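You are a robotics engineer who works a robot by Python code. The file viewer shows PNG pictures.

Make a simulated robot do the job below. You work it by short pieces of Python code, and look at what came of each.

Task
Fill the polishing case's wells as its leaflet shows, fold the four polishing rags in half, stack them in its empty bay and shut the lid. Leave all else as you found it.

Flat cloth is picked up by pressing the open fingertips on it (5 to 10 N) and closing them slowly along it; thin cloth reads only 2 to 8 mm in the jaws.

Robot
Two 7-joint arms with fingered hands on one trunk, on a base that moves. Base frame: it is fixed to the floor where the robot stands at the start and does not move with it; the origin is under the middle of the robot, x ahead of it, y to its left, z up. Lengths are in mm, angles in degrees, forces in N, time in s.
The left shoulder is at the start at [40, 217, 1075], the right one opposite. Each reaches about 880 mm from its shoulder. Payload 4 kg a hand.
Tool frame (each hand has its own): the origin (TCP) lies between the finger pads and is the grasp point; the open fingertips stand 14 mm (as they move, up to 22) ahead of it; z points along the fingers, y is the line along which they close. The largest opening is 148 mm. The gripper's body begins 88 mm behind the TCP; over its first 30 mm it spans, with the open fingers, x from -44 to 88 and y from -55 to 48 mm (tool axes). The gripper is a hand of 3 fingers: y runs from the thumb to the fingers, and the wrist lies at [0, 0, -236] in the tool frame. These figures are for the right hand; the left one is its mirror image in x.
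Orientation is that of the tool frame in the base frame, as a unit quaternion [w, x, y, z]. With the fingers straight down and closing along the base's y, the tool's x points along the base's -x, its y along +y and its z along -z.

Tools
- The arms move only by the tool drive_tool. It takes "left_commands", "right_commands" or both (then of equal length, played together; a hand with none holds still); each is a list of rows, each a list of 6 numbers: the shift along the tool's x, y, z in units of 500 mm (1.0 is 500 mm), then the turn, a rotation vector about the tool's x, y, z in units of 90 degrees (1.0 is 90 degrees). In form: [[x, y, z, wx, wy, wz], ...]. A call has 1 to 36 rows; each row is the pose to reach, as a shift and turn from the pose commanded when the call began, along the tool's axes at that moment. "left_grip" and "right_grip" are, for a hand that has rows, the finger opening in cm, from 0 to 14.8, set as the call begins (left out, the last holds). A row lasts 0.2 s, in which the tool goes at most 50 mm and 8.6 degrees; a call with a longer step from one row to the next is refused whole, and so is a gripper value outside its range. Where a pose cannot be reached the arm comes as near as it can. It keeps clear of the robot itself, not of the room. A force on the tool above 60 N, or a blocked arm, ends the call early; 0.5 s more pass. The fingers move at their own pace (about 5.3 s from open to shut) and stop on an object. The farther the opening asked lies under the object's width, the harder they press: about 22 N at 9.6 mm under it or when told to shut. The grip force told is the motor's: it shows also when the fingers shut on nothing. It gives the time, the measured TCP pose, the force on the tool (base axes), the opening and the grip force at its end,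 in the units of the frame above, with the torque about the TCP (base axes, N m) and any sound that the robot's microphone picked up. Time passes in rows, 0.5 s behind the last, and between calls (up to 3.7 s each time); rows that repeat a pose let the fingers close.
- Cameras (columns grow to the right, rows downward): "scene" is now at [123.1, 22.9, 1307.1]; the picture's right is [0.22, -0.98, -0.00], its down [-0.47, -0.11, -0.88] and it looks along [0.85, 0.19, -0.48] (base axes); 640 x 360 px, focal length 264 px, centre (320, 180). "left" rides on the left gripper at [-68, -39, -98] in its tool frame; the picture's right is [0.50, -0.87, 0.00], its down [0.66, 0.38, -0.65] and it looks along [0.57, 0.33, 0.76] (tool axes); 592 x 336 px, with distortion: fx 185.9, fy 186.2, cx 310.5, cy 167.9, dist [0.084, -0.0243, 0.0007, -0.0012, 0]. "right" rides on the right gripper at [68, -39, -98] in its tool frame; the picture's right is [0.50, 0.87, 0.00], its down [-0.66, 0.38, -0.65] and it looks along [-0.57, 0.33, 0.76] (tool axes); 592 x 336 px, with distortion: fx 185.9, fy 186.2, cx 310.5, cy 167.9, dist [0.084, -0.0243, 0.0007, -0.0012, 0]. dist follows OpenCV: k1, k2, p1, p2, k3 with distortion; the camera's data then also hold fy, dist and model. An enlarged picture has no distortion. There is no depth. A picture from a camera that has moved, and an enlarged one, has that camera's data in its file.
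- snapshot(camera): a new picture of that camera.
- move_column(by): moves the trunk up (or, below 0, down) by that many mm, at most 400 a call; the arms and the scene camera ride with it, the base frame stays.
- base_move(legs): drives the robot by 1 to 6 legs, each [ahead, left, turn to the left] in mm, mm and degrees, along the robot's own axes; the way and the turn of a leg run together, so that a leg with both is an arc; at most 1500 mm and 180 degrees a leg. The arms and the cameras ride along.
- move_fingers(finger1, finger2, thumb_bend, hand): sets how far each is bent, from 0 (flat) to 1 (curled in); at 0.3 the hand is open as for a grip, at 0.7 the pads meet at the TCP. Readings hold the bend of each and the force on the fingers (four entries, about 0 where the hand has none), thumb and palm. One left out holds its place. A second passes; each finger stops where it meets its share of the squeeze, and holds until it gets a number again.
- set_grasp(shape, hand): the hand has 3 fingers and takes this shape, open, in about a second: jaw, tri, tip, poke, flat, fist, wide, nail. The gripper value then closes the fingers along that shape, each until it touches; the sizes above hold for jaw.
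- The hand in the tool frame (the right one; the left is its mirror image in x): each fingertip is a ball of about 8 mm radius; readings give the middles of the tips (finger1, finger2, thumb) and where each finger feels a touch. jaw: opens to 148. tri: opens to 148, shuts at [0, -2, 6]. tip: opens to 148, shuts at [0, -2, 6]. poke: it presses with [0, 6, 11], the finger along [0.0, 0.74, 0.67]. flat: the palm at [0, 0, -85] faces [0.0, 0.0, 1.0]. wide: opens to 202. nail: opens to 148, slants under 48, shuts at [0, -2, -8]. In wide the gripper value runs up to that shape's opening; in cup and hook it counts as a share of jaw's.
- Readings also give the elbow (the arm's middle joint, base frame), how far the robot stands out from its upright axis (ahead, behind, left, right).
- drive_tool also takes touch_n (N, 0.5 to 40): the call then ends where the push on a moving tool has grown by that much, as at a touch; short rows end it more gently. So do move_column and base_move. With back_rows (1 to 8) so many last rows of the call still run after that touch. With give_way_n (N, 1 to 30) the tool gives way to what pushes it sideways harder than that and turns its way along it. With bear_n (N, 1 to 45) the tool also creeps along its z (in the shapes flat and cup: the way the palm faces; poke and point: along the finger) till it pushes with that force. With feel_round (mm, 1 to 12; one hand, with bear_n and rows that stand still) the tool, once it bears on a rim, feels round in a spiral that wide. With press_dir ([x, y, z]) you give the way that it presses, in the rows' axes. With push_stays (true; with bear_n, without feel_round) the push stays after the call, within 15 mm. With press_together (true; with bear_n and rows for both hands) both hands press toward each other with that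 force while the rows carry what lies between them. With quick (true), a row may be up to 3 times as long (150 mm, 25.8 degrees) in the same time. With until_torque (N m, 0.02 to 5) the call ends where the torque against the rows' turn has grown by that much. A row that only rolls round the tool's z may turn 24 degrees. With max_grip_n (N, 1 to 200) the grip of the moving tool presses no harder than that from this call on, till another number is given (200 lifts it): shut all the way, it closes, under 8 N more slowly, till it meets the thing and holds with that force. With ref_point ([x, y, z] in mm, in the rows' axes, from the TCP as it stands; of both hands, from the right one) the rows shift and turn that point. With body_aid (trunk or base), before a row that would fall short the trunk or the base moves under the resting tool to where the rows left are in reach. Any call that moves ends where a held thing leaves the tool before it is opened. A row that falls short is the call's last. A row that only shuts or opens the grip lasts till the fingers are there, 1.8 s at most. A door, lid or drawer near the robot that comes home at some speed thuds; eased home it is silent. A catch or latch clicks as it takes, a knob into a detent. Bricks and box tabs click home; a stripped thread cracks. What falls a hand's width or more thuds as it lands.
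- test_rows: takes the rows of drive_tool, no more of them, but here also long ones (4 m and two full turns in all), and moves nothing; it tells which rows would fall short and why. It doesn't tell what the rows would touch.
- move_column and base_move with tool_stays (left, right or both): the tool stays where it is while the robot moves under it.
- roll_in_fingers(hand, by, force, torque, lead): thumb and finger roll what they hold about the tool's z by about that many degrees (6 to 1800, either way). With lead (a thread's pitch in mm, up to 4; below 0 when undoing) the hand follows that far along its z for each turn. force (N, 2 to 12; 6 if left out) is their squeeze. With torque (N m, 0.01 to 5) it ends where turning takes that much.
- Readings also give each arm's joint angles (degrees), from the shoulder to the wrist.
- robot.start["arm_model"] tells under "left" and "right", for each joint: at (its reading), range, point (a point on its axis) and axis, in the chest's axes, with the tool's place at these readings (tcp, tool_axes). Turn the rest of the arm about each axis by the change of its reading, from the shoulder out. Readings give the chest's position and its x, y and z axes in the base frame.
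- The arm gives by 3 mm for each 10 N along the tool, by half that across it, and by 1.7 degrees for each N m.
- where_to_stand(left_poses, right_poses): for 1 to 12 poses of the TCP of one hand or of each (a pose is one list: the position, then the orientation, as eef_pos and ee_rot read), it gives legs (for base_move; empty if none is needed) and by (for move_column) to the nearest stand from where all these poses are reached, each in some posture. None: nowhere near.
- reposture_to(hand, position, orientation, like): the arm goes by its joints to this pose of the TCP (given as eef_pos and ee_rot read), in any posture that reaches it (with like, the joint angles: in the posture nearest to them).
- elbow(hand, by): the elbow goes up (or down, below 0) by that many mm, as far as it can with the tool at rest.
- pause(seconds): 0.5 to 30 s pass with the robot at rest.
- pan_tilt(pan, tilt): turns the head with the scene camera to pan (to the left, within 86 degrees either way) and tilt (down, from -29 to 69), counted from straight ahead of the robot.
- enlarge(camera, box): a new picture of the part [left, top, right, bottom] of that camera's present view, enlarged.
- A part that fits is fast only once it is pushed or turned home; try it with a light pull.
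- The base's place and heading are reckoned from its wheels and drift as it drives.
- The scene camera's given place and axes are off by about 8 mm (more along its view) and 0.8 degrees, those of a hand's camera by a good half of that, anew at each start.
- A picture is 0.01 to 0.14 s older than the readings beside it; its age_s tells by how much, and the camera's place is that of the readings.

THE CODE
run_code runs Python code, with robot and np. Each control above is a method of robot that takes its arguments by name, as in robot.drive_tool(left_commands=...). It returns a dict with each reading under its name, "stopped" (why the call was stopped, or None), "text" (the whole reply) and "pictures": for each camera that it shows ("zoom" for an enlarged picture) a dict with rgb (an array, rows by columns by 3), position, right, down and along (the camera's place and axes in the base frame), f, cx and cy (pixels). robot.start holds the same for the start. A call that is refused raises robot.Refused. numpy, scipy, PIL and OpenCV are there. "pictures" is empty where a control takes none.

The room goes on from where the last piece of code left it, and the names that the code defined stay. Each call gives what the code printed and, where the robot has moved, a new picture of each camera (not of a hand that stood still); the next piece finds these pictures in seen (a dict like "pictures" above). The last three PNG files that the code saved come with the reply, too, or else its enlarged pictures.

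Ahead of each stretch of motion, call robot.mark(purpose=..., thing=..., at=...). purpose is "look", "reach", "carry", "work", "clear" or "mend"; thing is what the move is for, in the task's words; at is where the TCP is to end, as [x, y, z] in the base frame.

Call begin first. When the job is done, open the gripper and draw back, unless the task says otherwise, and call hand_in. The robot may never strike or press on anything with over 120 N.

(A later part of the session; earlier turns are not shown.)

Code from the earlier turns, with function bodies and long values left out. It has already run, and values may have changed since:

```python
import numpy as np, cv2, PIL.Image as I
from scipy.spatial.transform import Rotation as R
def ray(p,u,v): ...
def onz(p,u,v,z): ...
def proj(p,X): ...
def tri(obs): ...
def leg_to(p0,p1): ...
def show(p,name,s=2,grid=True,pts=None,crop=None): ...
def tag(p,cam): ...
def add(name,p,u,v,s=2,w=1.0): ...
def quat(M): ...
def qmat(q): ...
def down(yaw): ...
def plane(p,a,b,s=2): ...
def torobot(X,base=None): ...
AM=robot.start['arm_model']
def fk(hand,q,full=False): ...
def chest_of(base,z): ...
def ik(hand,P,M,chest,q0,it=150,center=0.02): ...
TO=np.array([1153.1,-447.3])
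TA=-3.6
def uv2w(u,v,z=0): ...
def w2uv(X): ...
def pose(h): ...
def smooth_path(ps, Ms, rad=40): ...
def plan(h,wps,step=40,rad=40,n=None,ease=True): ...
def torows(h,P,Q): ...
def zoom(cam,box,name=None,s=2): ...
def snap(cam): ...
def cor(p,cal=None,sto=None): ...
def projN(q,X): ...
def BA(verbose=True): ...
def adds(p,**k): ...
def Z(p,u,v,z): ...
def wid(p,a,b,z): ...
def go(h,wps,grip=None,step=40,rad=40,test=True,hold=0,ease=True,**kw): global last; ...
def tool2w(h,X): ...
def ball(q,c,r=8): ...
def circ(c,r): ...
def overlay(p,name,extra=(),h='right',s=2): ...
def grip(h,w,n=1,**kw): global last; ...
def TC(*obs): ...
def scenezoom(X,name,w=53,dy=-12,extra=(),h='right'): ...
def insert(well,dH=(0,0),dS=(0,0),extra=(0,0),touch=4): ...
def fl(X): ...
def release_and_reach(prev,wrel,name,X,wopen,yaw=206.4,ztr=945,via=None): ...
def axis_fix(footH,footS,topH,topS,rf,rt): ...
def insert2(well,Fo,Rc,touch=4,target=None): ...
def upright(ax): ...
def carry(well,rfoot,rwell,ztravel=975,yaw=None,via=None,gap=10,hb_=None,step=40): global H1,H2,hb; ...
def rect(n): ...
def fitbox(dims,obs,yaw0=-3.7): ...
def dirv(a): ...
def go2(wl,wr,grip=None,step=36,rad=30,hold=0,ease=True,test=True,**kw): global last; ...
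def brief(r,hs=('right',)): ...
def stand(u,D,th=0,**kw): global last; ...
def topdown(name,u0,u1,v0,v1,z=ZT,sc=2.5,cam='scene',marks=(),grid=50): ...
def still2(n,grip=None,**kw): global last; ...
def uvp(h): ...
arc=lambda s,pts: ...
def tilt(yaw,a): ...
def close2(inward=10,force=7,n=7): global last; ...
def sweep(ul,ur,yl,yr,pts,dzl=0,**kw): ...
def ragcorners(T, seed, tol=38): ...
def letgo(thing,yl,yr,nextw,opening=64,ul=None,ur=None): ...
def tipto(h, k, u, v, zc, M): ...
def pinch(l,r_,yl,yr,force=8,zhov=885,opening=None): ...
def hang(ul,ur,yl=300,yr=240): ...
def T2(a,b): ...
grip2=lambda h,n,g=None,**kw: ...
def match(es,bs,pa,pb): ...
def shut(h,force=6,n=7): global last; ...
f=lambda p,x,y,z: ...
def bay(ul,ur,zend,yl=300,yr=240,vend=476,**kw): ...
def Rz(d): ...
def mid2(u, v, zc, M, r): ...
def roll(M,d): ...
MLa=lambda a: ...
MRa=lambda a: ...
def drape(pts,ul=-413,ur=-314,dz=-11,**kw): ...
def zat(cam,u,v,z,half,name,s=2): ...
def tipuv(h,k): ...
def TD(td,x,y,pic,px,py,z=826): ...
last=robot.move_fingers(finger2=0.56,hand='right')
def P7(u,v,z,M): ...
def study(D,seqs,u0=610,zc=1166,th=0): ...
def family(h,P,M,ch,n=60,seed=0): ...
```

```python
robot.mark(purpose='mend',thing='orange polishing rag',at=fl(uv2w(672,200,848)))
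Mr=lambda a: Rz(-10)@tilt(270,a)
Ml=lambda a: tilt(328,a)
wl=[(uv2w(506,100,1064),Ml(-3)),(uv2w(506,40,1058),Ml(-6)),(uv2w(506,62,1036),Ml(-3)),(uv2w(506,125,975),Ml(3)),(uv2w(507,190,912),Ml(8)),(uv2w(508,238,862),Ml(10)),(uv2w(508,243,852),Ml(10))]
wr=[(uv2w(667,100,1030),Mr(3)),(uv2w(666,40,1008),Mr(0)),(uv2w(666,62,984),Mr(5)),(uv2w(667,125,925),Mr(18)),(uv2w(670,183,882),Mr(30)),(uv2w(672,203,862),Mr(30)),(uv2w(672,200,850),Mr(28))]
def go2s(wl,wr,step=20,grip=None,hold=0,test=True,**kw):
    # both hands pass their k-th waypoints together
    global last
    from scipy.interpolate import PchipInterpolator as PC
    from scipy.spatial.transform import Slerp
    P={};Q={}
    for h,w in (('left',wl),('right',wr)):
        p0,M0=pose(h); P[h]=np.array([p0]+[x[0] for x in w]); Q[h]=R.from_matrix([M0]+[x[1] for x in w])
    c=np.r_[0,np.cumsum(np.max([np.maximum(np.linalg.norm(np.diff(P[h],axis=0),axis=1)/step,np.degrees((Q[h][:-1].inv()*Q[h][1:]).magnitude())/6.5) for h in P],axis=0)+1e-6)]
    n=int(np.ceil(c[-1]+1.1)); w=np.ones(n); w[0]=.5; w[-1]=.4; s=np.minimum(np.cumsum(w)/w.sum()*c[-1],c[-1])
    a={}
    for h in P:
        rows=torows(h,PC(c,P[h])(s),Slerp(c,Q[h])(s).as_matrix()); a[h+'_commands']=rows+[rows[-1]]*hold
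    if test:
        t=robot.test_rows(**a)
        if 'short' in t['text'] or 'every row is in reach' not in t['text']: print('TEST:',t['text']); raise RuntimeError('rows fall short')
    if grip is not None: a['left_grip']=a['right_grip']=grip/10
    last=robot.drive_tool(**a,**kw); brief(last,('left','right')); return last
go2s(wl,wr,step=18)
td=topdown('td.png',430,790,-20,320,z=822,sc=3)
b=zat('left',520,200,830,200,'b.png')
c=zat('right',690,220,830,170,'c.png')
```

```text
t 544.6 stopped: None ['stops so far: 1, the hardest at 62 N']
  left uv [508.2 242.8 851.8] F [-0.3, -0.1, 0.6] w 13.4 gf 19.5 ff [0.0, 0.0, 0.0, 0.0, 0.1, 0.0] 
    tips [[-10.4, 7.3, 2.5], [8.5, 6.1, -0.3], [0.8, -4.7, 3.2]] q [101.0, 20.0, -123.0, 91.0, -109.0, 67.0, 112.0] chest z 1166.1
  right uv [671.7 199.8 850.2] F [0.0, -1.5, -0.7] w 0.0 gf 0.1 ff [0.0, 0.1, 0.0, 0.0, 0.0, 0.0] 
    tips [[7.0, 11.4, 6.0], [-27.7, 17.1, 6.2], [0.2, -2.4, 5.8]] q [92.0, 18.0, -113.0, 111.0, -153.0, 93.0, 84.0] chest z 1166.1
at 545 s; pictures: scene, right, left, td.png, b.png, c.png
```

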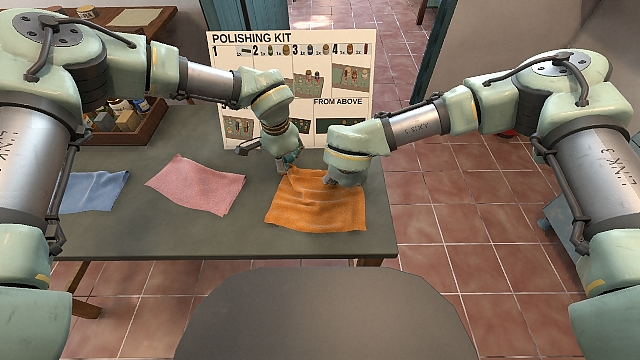

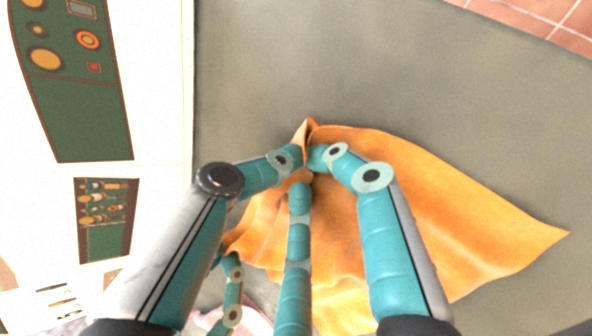

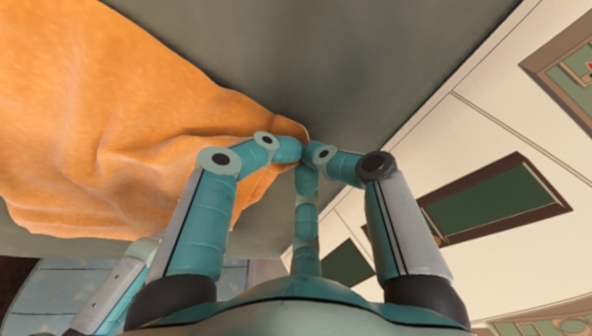

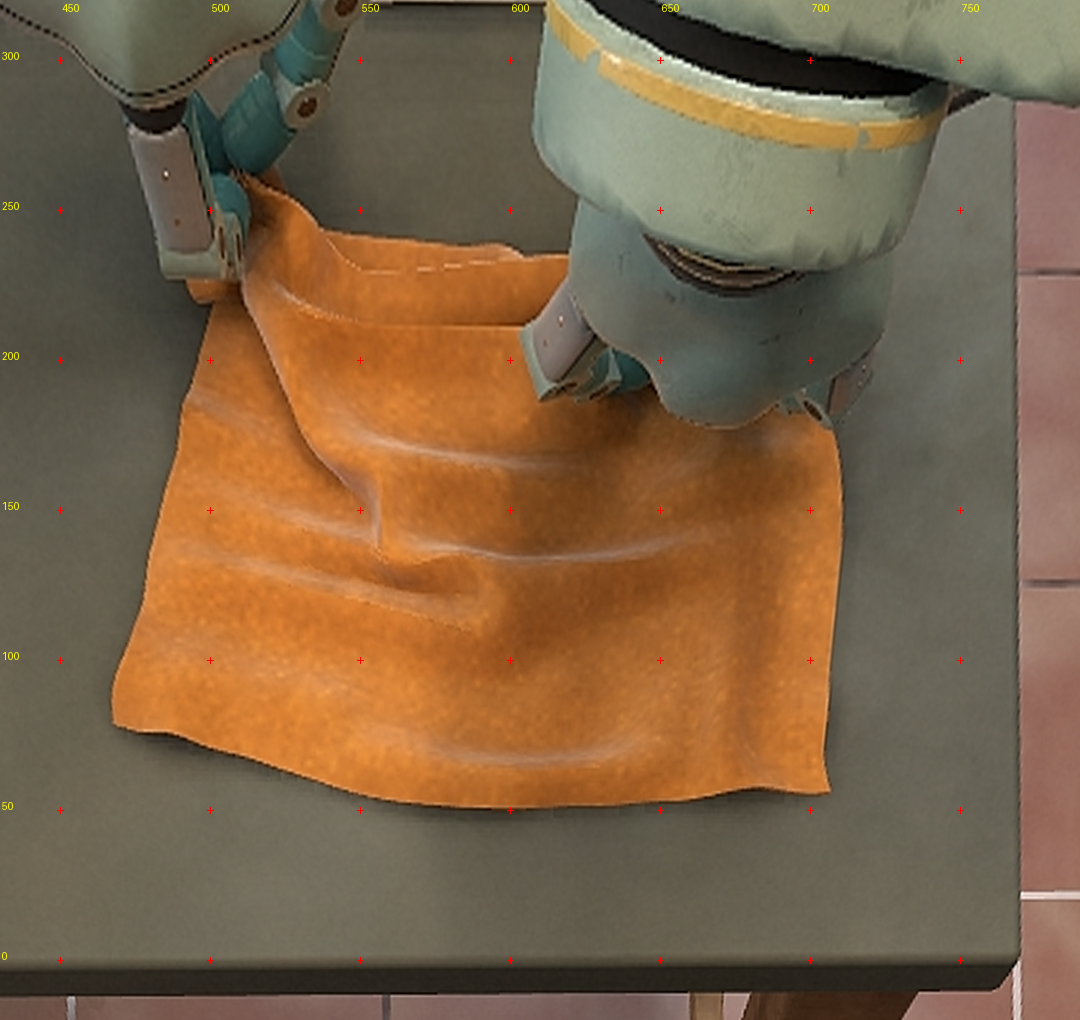

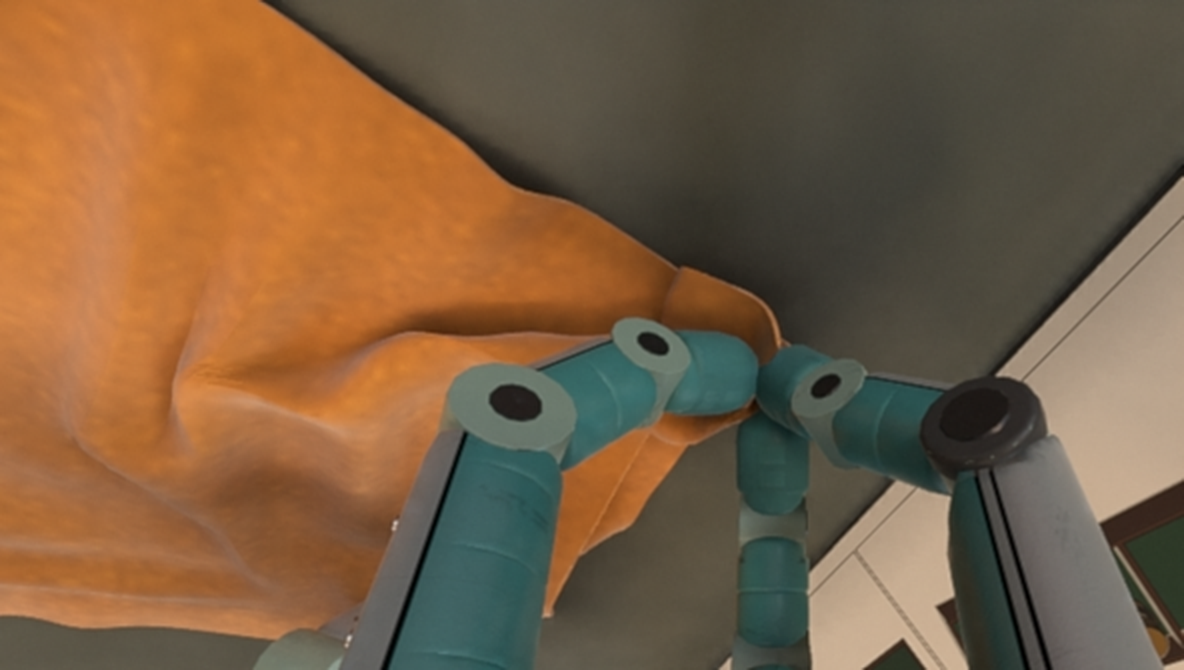

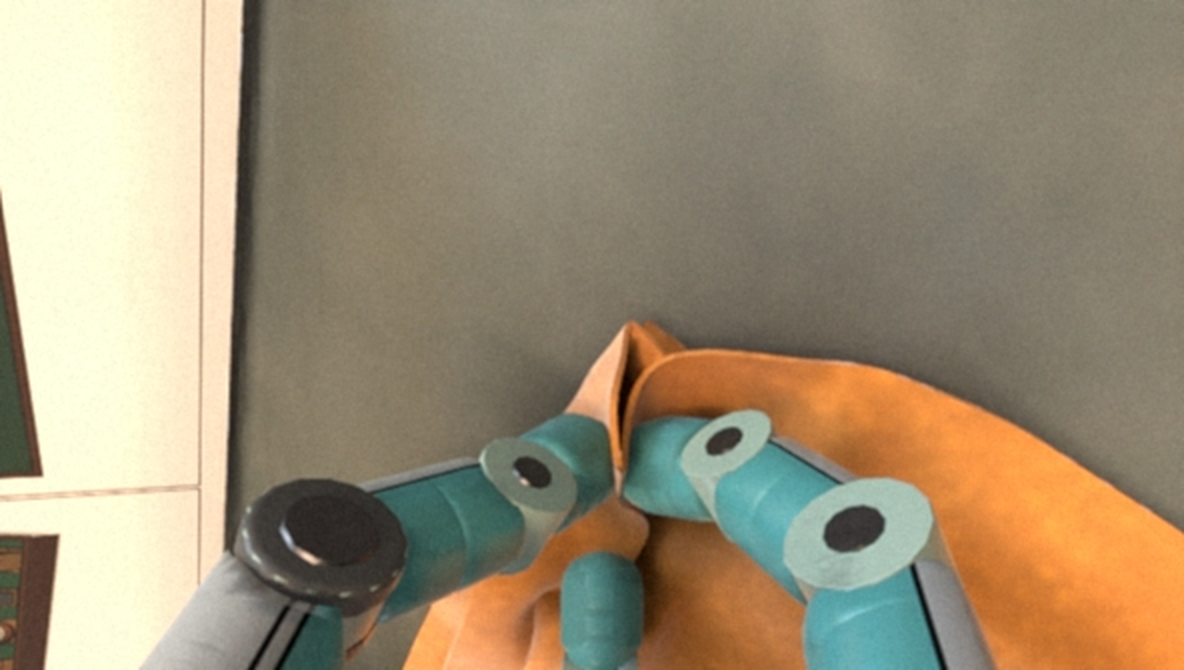

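```python
robot.mark(purpose='reach',thing='orange polishing rag',at=fl(uv2w(672,92,838)))
last=robot.drive_tool(left_commands=[[0]*6]*3,right_commands=[[0]*6]*3,left_grip=5.0,right_grip=5.0); brief(last,('left','right'))
go2s([(uv2w(508,238,885),tilt(325,8)),(uv2w(508,170,905),tilt(298,3)),(uv2w(508,108,885),tilt(275,0))],[(uv2w(672,194,885),Mr(22)),(uv2w(672,140,905),tilt(259,10)),(uv2w(672,92,885),tilt(258,0))],step=26)
td=topdown('td.png',430,790,-20,320,z=821,sc=3)
b=zat('left',490,95,821,140,'b.png')
c=zat('right',690,75,821,140,'c.png')
```

```text
t 546.2 stopped: None ['stops so far: 1, the hardest at 62 N']
  left uv [508.2 243.2 851.9] F [-0.2, -0.3, 0.8] w 50.2 gf 0.0 ff [0.0, 0.0, 0.0, 0.0, 0.0, 0.1] 
    tips [[-28.3, 17.0, 6.2], [29.6, 16.7, 5.0], [-0.1, -32.9, 6.5]] q [101.0, 20.0, -123.0, 91.0, -109.0, 67.0, 112.0] chest z 1166.1
  right uv [671.8 200.  850.1] F [0.0, -1.3, -0.9] w 51.5 gf 0.1 ff [0.0, 0.0, 0.0, 0.0, 0.0, 0.0] 
    tips [[29.0, 16.4, 6.6], [-27.9, 17.0, 5.5], [-0.1, -33.1, 6.2]] q [92.0, 18.0, -113.0, 111.0, -153.0, 93.0, 84.0] chest z 1166.1
t 549.2 stopped: None ['stops so far: 1, the hardest at 62 N']
  left uv [508.7 108.2 885.9] F [-0.2, 0.1, 0.7] w 50.2 gf 0.0 ff [0.0, 0.0, 0.0, 0.0, 0.0, 0.0] 
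    tips [[-28.8, 16.8, 4.9], [29.6, 16.7, 5.0], [-0.1, -32.9, 6.5]] q [109.0, 24.0, -124.0, 115.0, -103.0, 70.0, 70.0] chest z 1166.1
  right uv [672.1  92.4 884.5] F [0.1, 1.3, -0.4] w 51.5 gf 0.0 ff [0.0, 0.1, 0.1, 0.0, 0.0, 0.1] 
    tips [[29.0, 16.4, 6.6], [-27.9, 17.0, 5.5], [-0.1, -33.1, 6.2]] q [92.0, 24.0, -100.0, 115.0, -123.0, 96.0, 74.0] chest z 1166.1
at 549 s; pictures: scene, right, left, td.png, b.png, c.png
```

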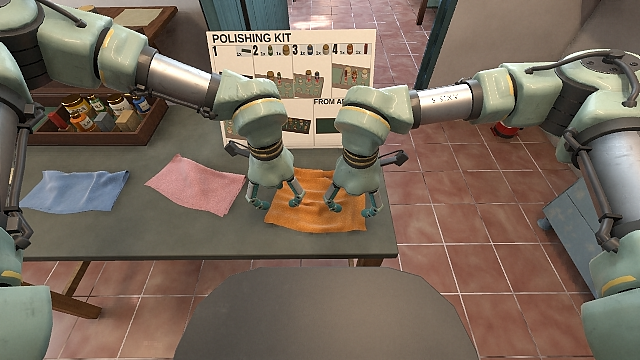

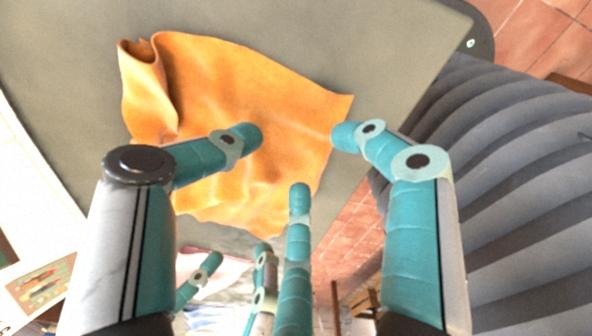

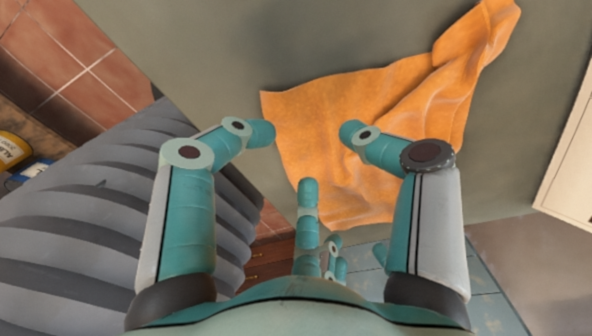

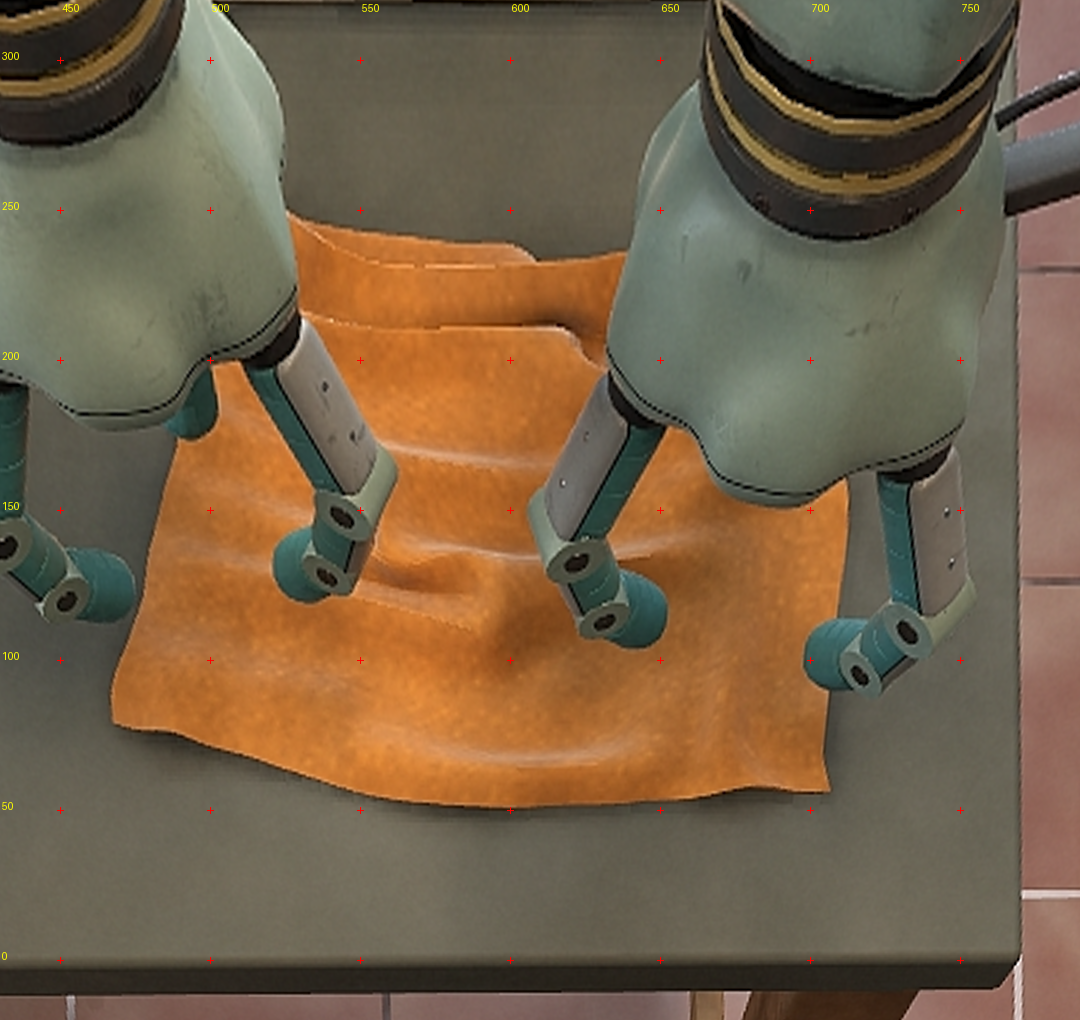

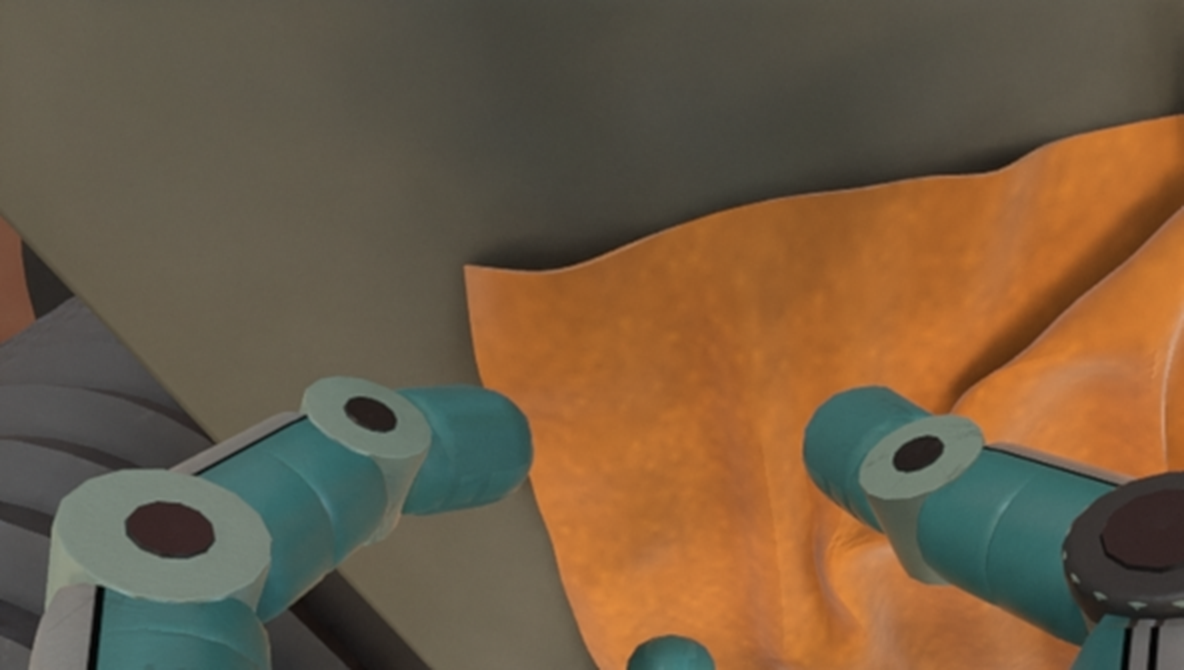

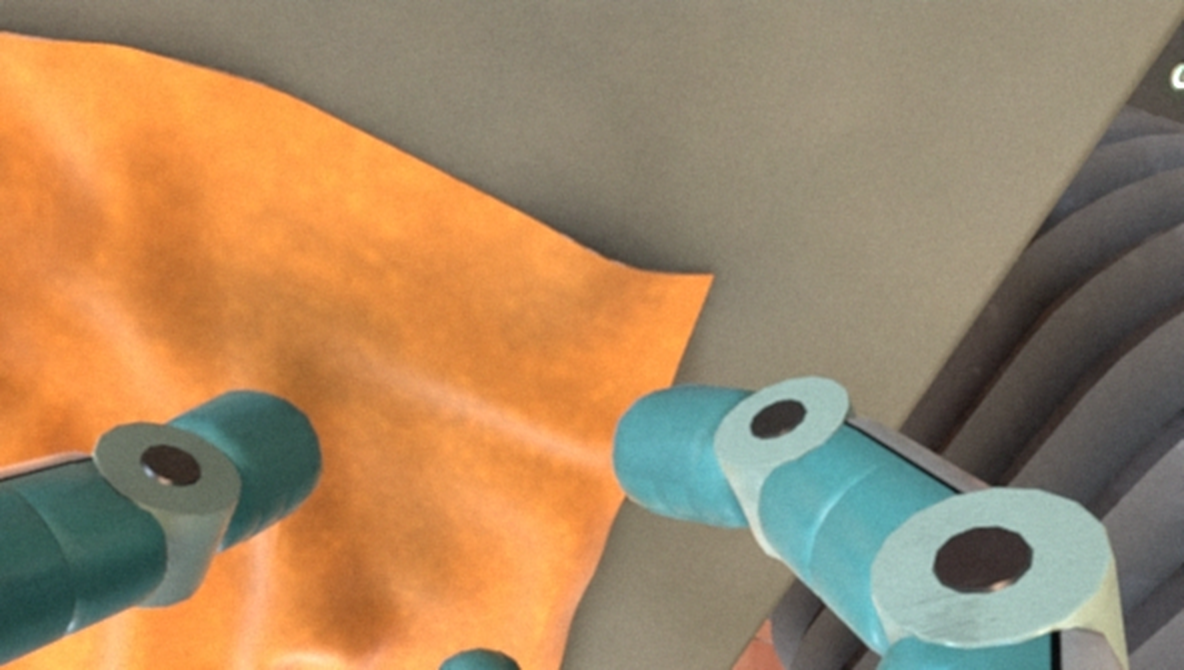

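```python
cl=TD(td,113,722,b,465,266,z=821); cr=TD(td,829,792,c,713,275,z=821); print(cl,cr)
cl=cl[0]; cr=cr[0]
pl=(cl[0]+45.5,cl[1]+21.5); pr=(cr[0]-39,cr[1]+32); print(pl,pr)
go2s([(uv2w(*pl,862),tilt(263,0)),(uv2w(*pl,839),tilt(262,0))],[(uv2w(*pr,862),tilt(264,0)),(uv2w(*pr,839),tilt(265,0))],step=18)
still2(4,bear_n=7)
print([tipuv(h,k) for h in ('left','right') for k in range(3)])
robot.mark(purpose='work',thing='orange polishing rag',at=fl(last['right_eef_pos']))
shut('left',7,9); shut('right',7,9)
b=zat('left',*pl,835,100,'b.png')
c=zat('right',*pr,835,100,'c.png')
td=topdown('td.png',430,790,-20,320,z=821,sc=3)
```

```text
(array([468.5,  79.4, 821.5]), 1.6) (array([706.2,  56.9, 819.7]), 0.8)
(np.float64(514.0), np.float64(100.9)) (np.float64(667.2), np.float64(88.9))
t 550.7 stopped: None ['stops so far: 1, the hardest at 62 N']
  left uv [513.9 101.1 839.6] F [0.0, -0.2, 0.6] w 50.2 gf 0.1 ff [0.0, 0.0, 0.0, 0.0, 0.0, 0.1] 
    tips [[-28.8, 16.8, 4.9], [29.6, 16.7, 5.0], [-0.1, -32.9, 6.5]] q [104.0, 21.0, -127.0, 114.0, -108.0, 65.0, 64.0] chest z 1166.2
  right uv [667.   88.8 839. ] F [-0.5, 0.7, 0.0] w 51.5 gf 0.0 ff [0.0, 0.1, 0.1, 0.0, 0.1, 0.0] 
    tips [[29.0, 16.4, 6.6], [-27.9, 17.0, 5.5], [-0.1, -33.1, 6.2]] q [87.0, 22.0, -104.0, 114.0, -126.0, 92.0, 70.0] chest z 1166.2
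t 552.2 stopped: None ['stops so far: 1, the hardest at 62 N']
  left uv [513.8 101.  835.7] F [-0.4, -0.3, 6.1] w 50.6 gf 0.0 ff [0.0, 0.1, 0.0, 0.0, 0.1, 0.0] 
    tips [[-28.8, 16.8, 4.9], [29.6, 16.7, 5.0], [-0.1, -32.9, 6.5]] q [104.0, 21.0, -127.0, 114.0, -109.0, 65.0, 64.0] chest z 1166.2
  right uv [665.8  88.7 835.1] F [0.0, 0.5, 5.4] w 49.0 gf 2.8 ff [0.0, 0.0, 0.1, 0.1, 0.0, 0.1] 
    tips [[26.0, 14.1, 4.6], [-26.5, 15.1, 5.3], [-0.2, -29.9, 5.0]] q [87.0, 22.0, -104.0, 113.0, -126.0, 92.0, 70.0] chest z 1166.2
[array([483. ,  88.2, 830.8]), array([540.8,  80.4, 830.7]), array([518.1, 133.6, 829.1]), array([690.5,  72.4, 830.5]), array([638.1,  75.9, 829.9]), array([668.2, 118.5, 830. ])]
t 557.4 stopped: None ['stops so far: 1, the hardest at 62 N']
  left uv [513.7 101.8 831.3] F [-0.7, 1.3, 6.8] w 7.2 gf 20.0 ff [0.1, 0.1, 0.1, 0.0, 0.0, 0.1] 
    tips [[-9.6, 6.1, 1.4], [10.1, 7.3, 2.7], [0.2, 4.8, 2.4]] q [103.0, 21.0, -127.0, 114.0, -109.0, 65.0, 64.0] chest z 1166.2
t 560.4 stopped: None ['stops so far: 1, the hardest at 62 N']
  right uv [667.6  89.1 832.5] F [1.4, 0.5, 7.0] w 12.2 gf 19.6 ff [0.0, 0.0, 0.0, 0.0, 0.1, 0.0] 
    tips [[8.7, 1.4, 1.9], [-6.6, 1.8, 1.7], [0.3, -5.8, 2.0]] q [86.0, 22.0, -104.0, 113.0, -127.0, 92.0, 70.0] chest z 1166.2
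at 560 s; pictures: scene, right, left, b.png, c.png, td.png
```

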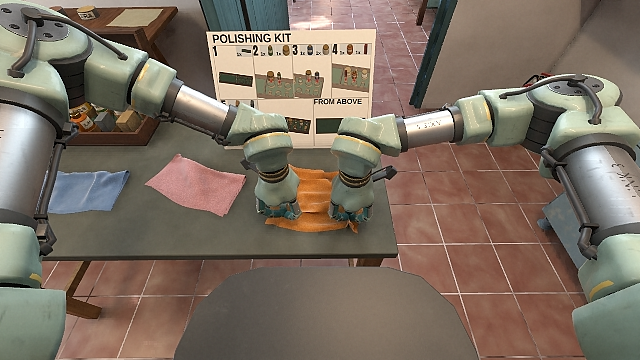

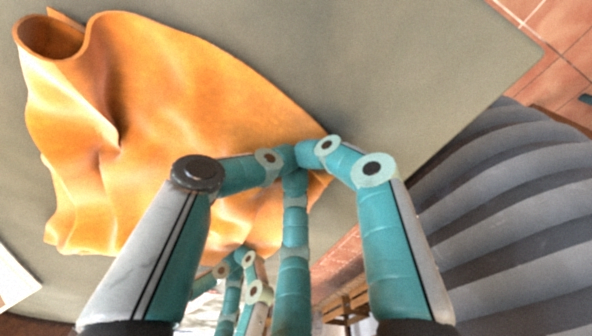

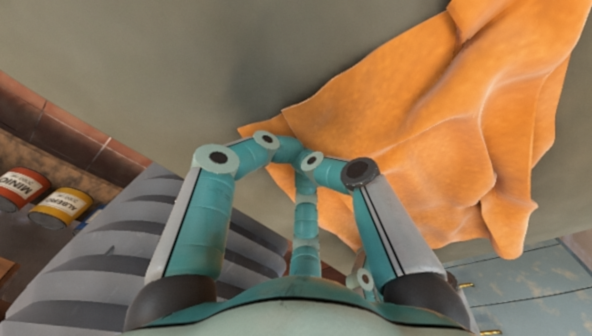

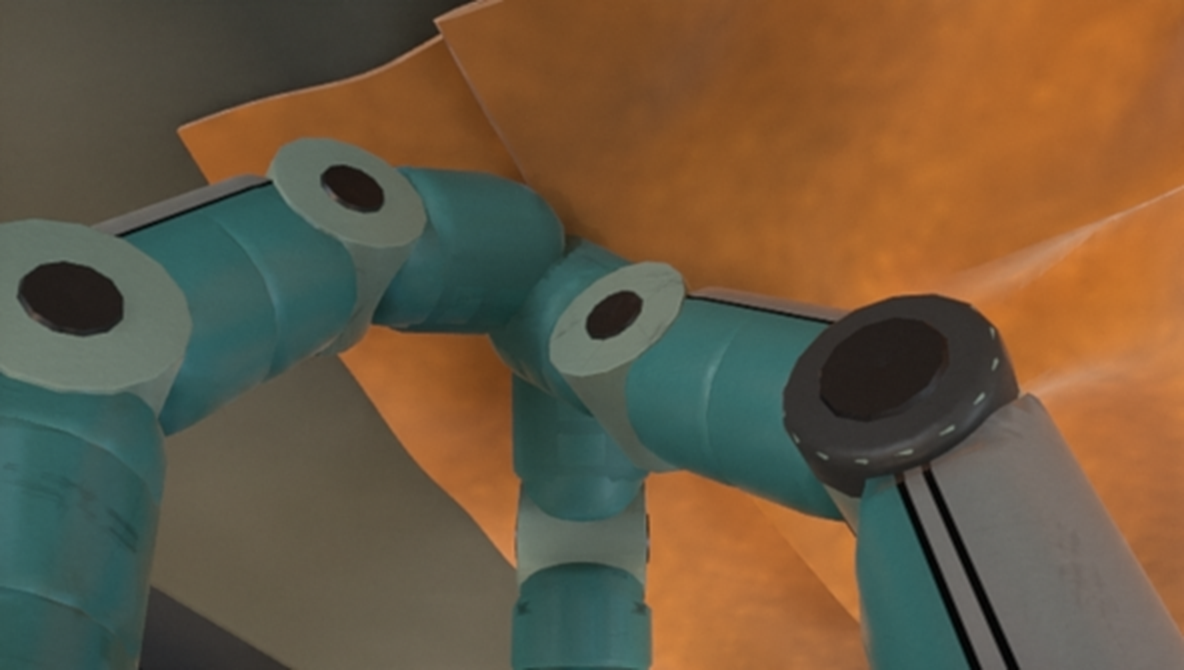

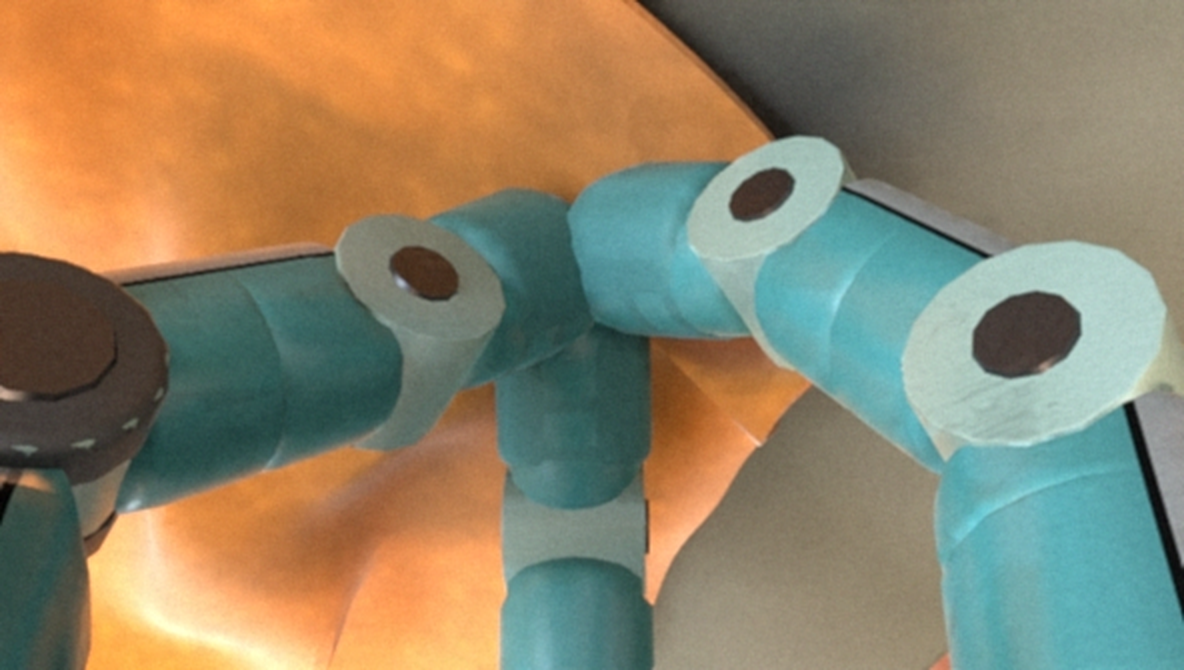

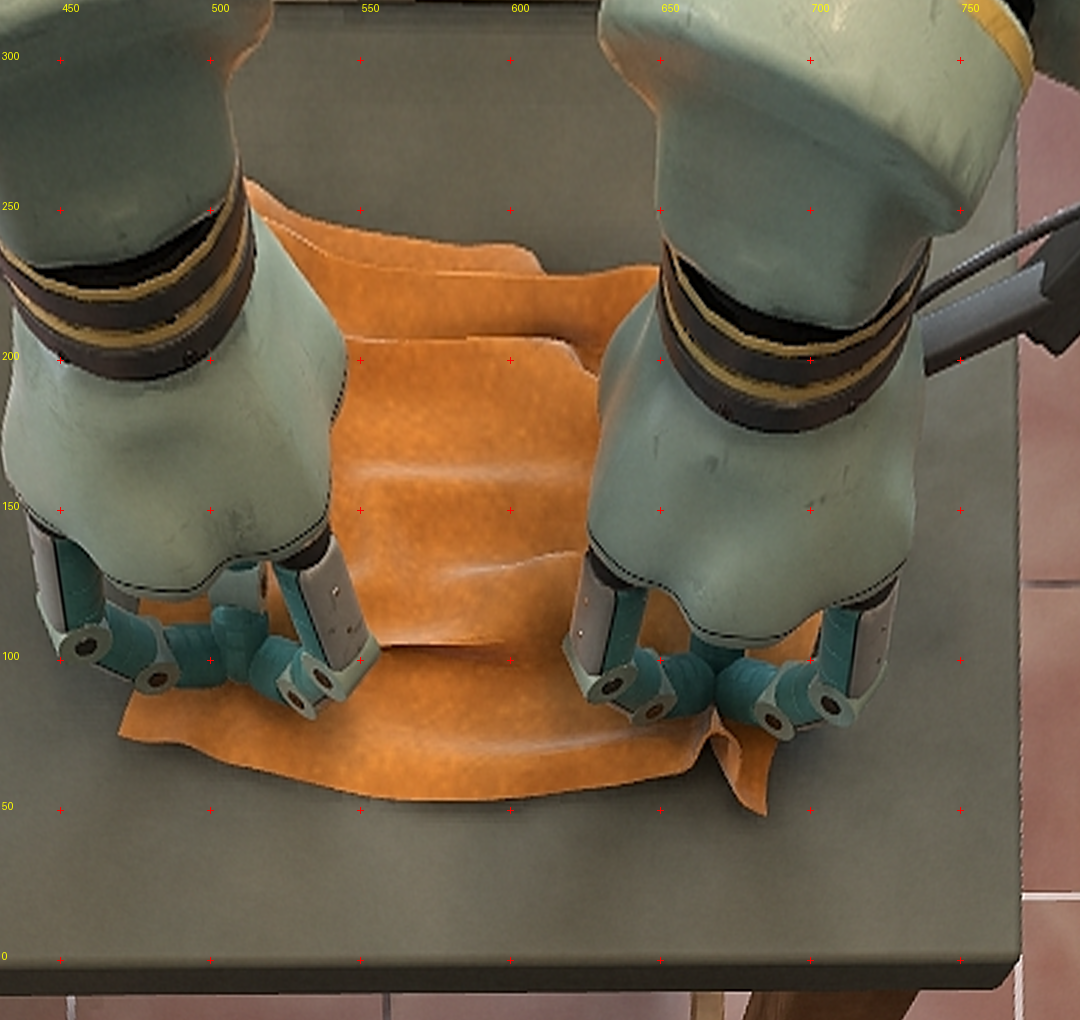

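```python
robot.mark(purpose='work',thing='orange polishing rag',at=fl(uv2w(667,90,865)))
go2([uv2w(514,102,865)],[uv2w(667,90,865)],step=8)
b=zat('left',514,102,850,110,'b.png')
c=zat('right',667,90,850,110,'c.png')
td=topdown('td.png',430,790,-20,320,z=821,sc=3)
```

```text
t 561.6 stopped: stopped in row 5 (left hand): the held thing left the tool; the commanded pose is now the measured one ['stops so far: 1, the hardest at 62 N']
  left uv [514.5 100.9 852.4] F [-0.4, -0.2, 0.0] w 0.6 gf 0.1 ff [0.0, 0.1, 0.0, 0.0, 0.0, 0.1] 
    tips [[-14.3, 8.2, 6.6], [12.9, 7.0, 6.1], [-0.6, -0.4, 6.1]] q [105.0, 22.0, -126.0, 115.0, -107.0, 66.0, 63.0] chest z 1166.2
  right uv [666.3  88.9 852.7] F [-0.2, 0.7, -0.9] w 5.4 gf 0.1 ff [0.0, 0.0, 0.1, 0.0, 0.1, 0.0] 
    tips [[8.6, 3.8, 5.4], [-8.1, 3.5, 5.5], [0.6, -9.5, 4.5]] q [88.0, 22.0, -103.0, 114.0, -125.0, 93.0, 70.0] chest z 1166.2
at 562 s; pictures: scene, right, left, b.png, c.png, td.png
```

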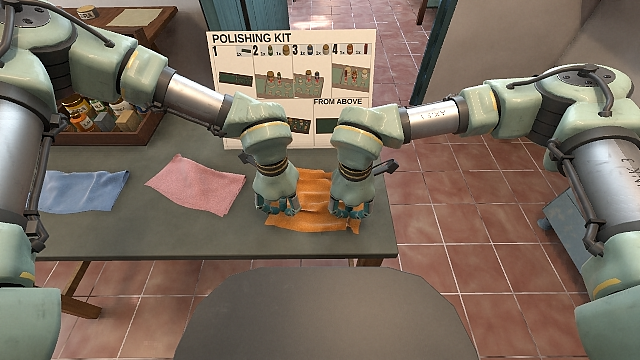

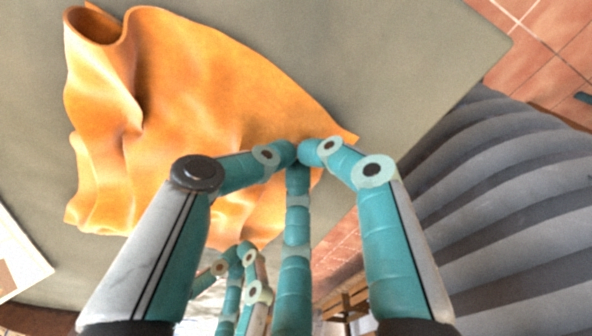

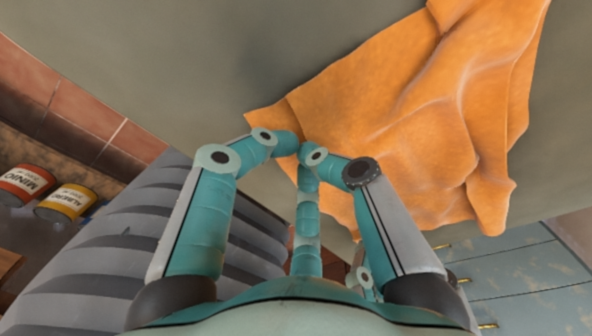

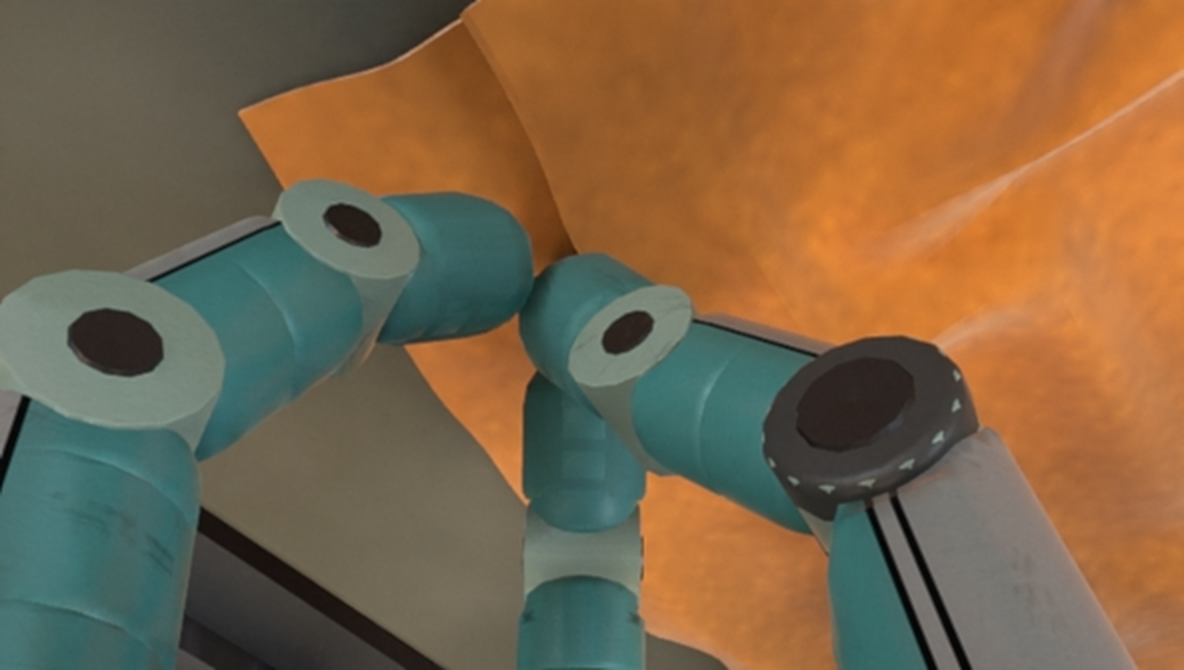

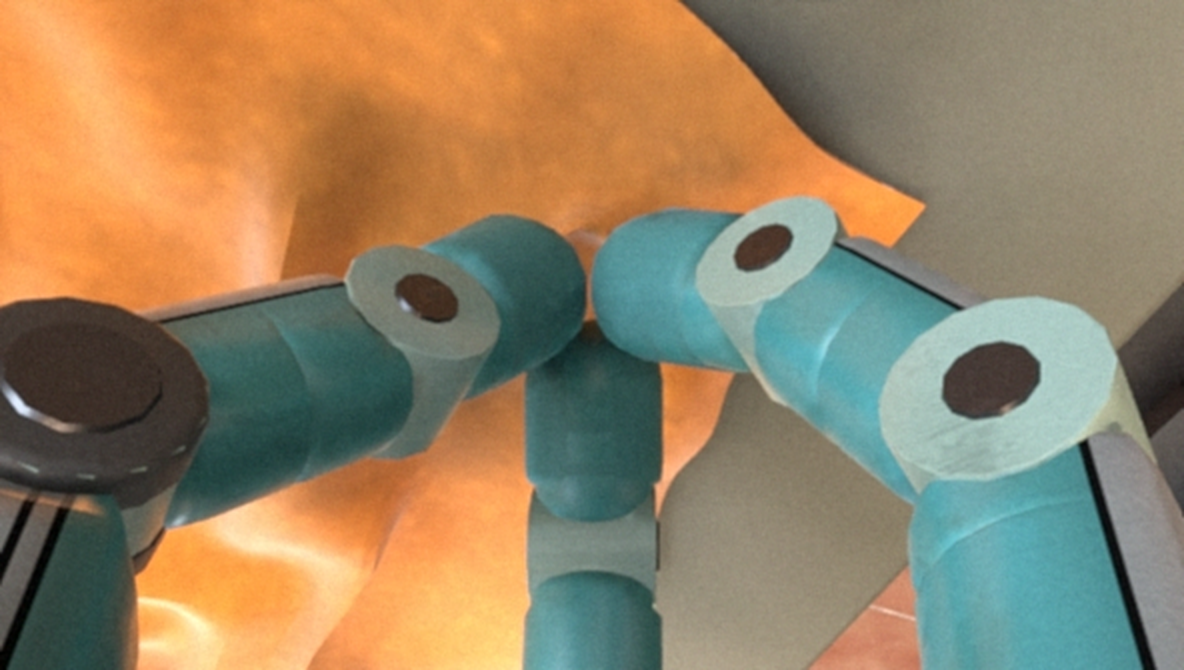

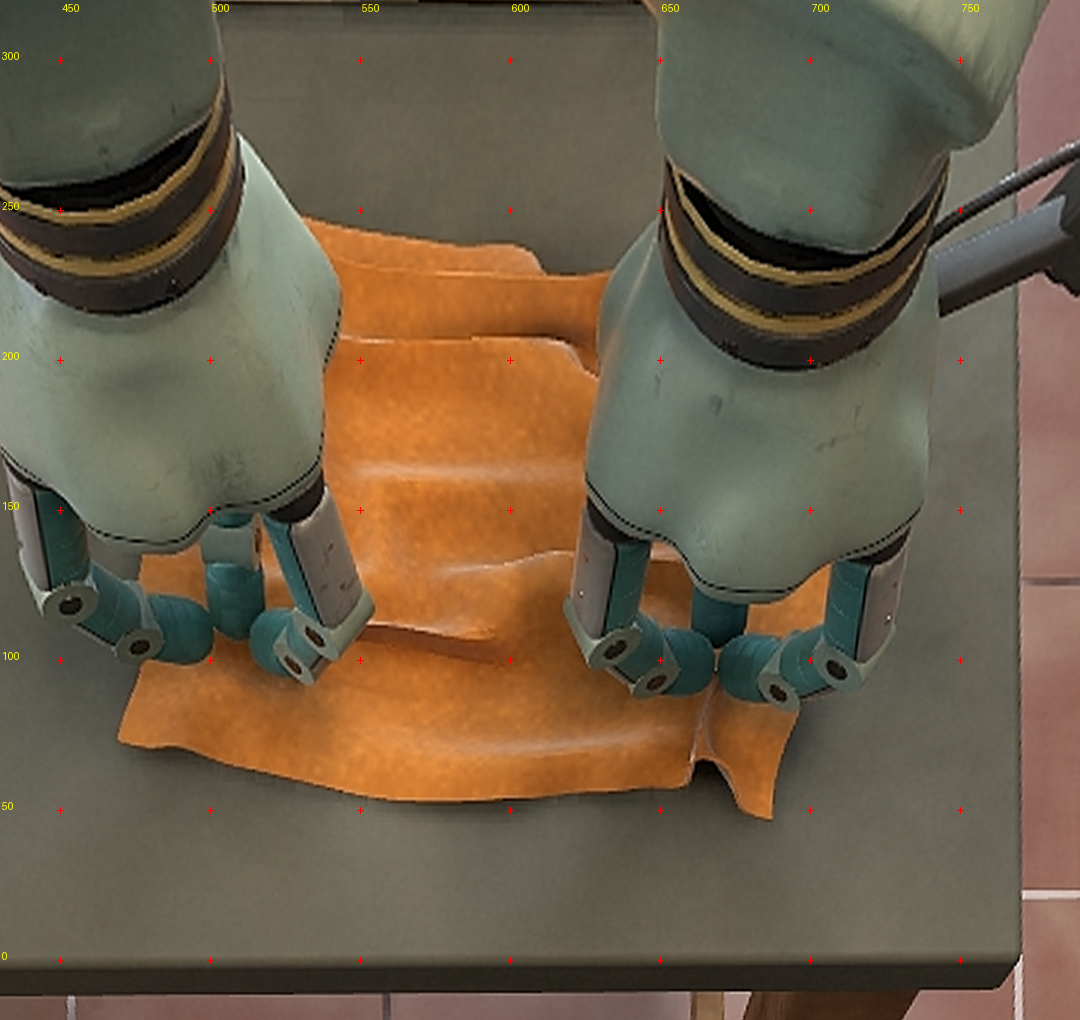

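```python
def follow(h,seq,ch,q=None):
    q=np.array(last[h+'_joint angles'],float) if q is None else q; prev=pose(h); out=[]
    first=True
    for (P,M) in seq:
        if not first:
            for s in (0.25,0.5,0.75):
                Mi=prev[1]@R.from_rotvec(R.from_matrix(prev[1].T@M).as_rotvec()*s).as_matrix()
                q,e,m,el=ik(h,prev[0]+s*(P-prev[0]),Mi,ch,q,it=50)
        q,e,m,el=ik(h,P,M,ch,q,it=120); prev=(P,M); first=False; out.append((np.round(q).astype(int).tolist(),round(e),round(m)))
    return out
for zc in (1166,1080,1000):
  for D in (400,470,540):
    ch=chest_of([*uv2w(590,-D)[:2],90+TA],zc); s=''
    for a_ in (25,30,35,40,45):
        o=follow('right',[(uv2w(680,90,860),tilt(240,0)),(uv2w(680,60,850),tilt(210,a_*.6)),(uv2w(680,-5,815),tilt(210,a_))],ch)[-1]; s+=f' | {a_}: e{o[1]} m{o[2]}'
        if a_==35: q35=o[0]
    print(zc,D,s,q35)
```

```text
1166 400  | 25: e10 m0 | 30: e52 m0 | 35: e118 m0 | 40: e177 m0 | 45: e227 m0 [97, 8, -139, 139, -164, 99, 172]
1166 470  | 25: e0 m5 | 30: e7 m0 | 35: e41 m0 | 40: e107 m0 | 45: e167 m0 [100, 12, -139, 126, -164, 82, 172]
1166 540  | 25: e0 m14 | 30: e0 m6 | 35: e5 m0 | 40: e37 m0 | 45: e99 m0 [90, 22, -122, 112, -164, 81, 148]
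1080 400  | 25: e0 m4 | 30: e0 m1 | 35: e17 m0 | 40: e71 m0 | 45: e122 m0 [106, 14, -128, 144, -164, 100, 170]
1080 470  | 25: e0 m16 | 30: e0 m8 | 35: e0 m0 | 40: e23 m0 | 45: e83 m0 [97, 24, -116, 132, -164, 99, 146]
1080 540  | 25: e0 m23 | 30: e0 m16 | 35: e0 m7 | 40: e1 m0 | 45: e28 m0 [97, 25, -114, 118, -157, 88, 139]
1000 400  | 25: e0 m4 | 30: e0 m0 | 35: e30 m0 | 40: e59 m0 | 45: e84 m0 [107, 22, -106, 144, -155, 112, 150]
1000 470  | 25: e0 m17 | 30: e0 m13 | 35: e0 m10 | 40: e0 m5 | 45: e4 m0 [107, 26, -108, 134, -151, 100, 141]
1000 540  | 25: e0 m32 | 30: e0 m26 | 35: e0 m19 | 40: e0 m11 | 45: e0 m3 [106, 27, -110, 120, -145, 90, 133]
at 562 s; pictures: none, as the robot has not moved
```

```python
bl=zoom('left',[0,0,296,335],'b.png'); br=zoom('right',[296,0,592,335],'c.png')
print(TO,TA,w2uv([0,0,0]))
print(bl['rgb'].shape)
for k,p in robot.start['pictures'].items(): print(k,p['position'])
I.fromarray(robot.start['pictures']['scene']['rgb']).resize((1280,720),I.LANCZOS).save('a.png')
```

```text
[1153.1 -447.3] -3.6 [-1178.9   374.      0. ]
(335, 592, 3)
scene [ 123.1   22.9 1307.1]
right [ 362.  -179.6 1176.1]
left [ 473.9  216.4 1201.7]
at 562 s; pictures: b.png, c.png, a.png
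```

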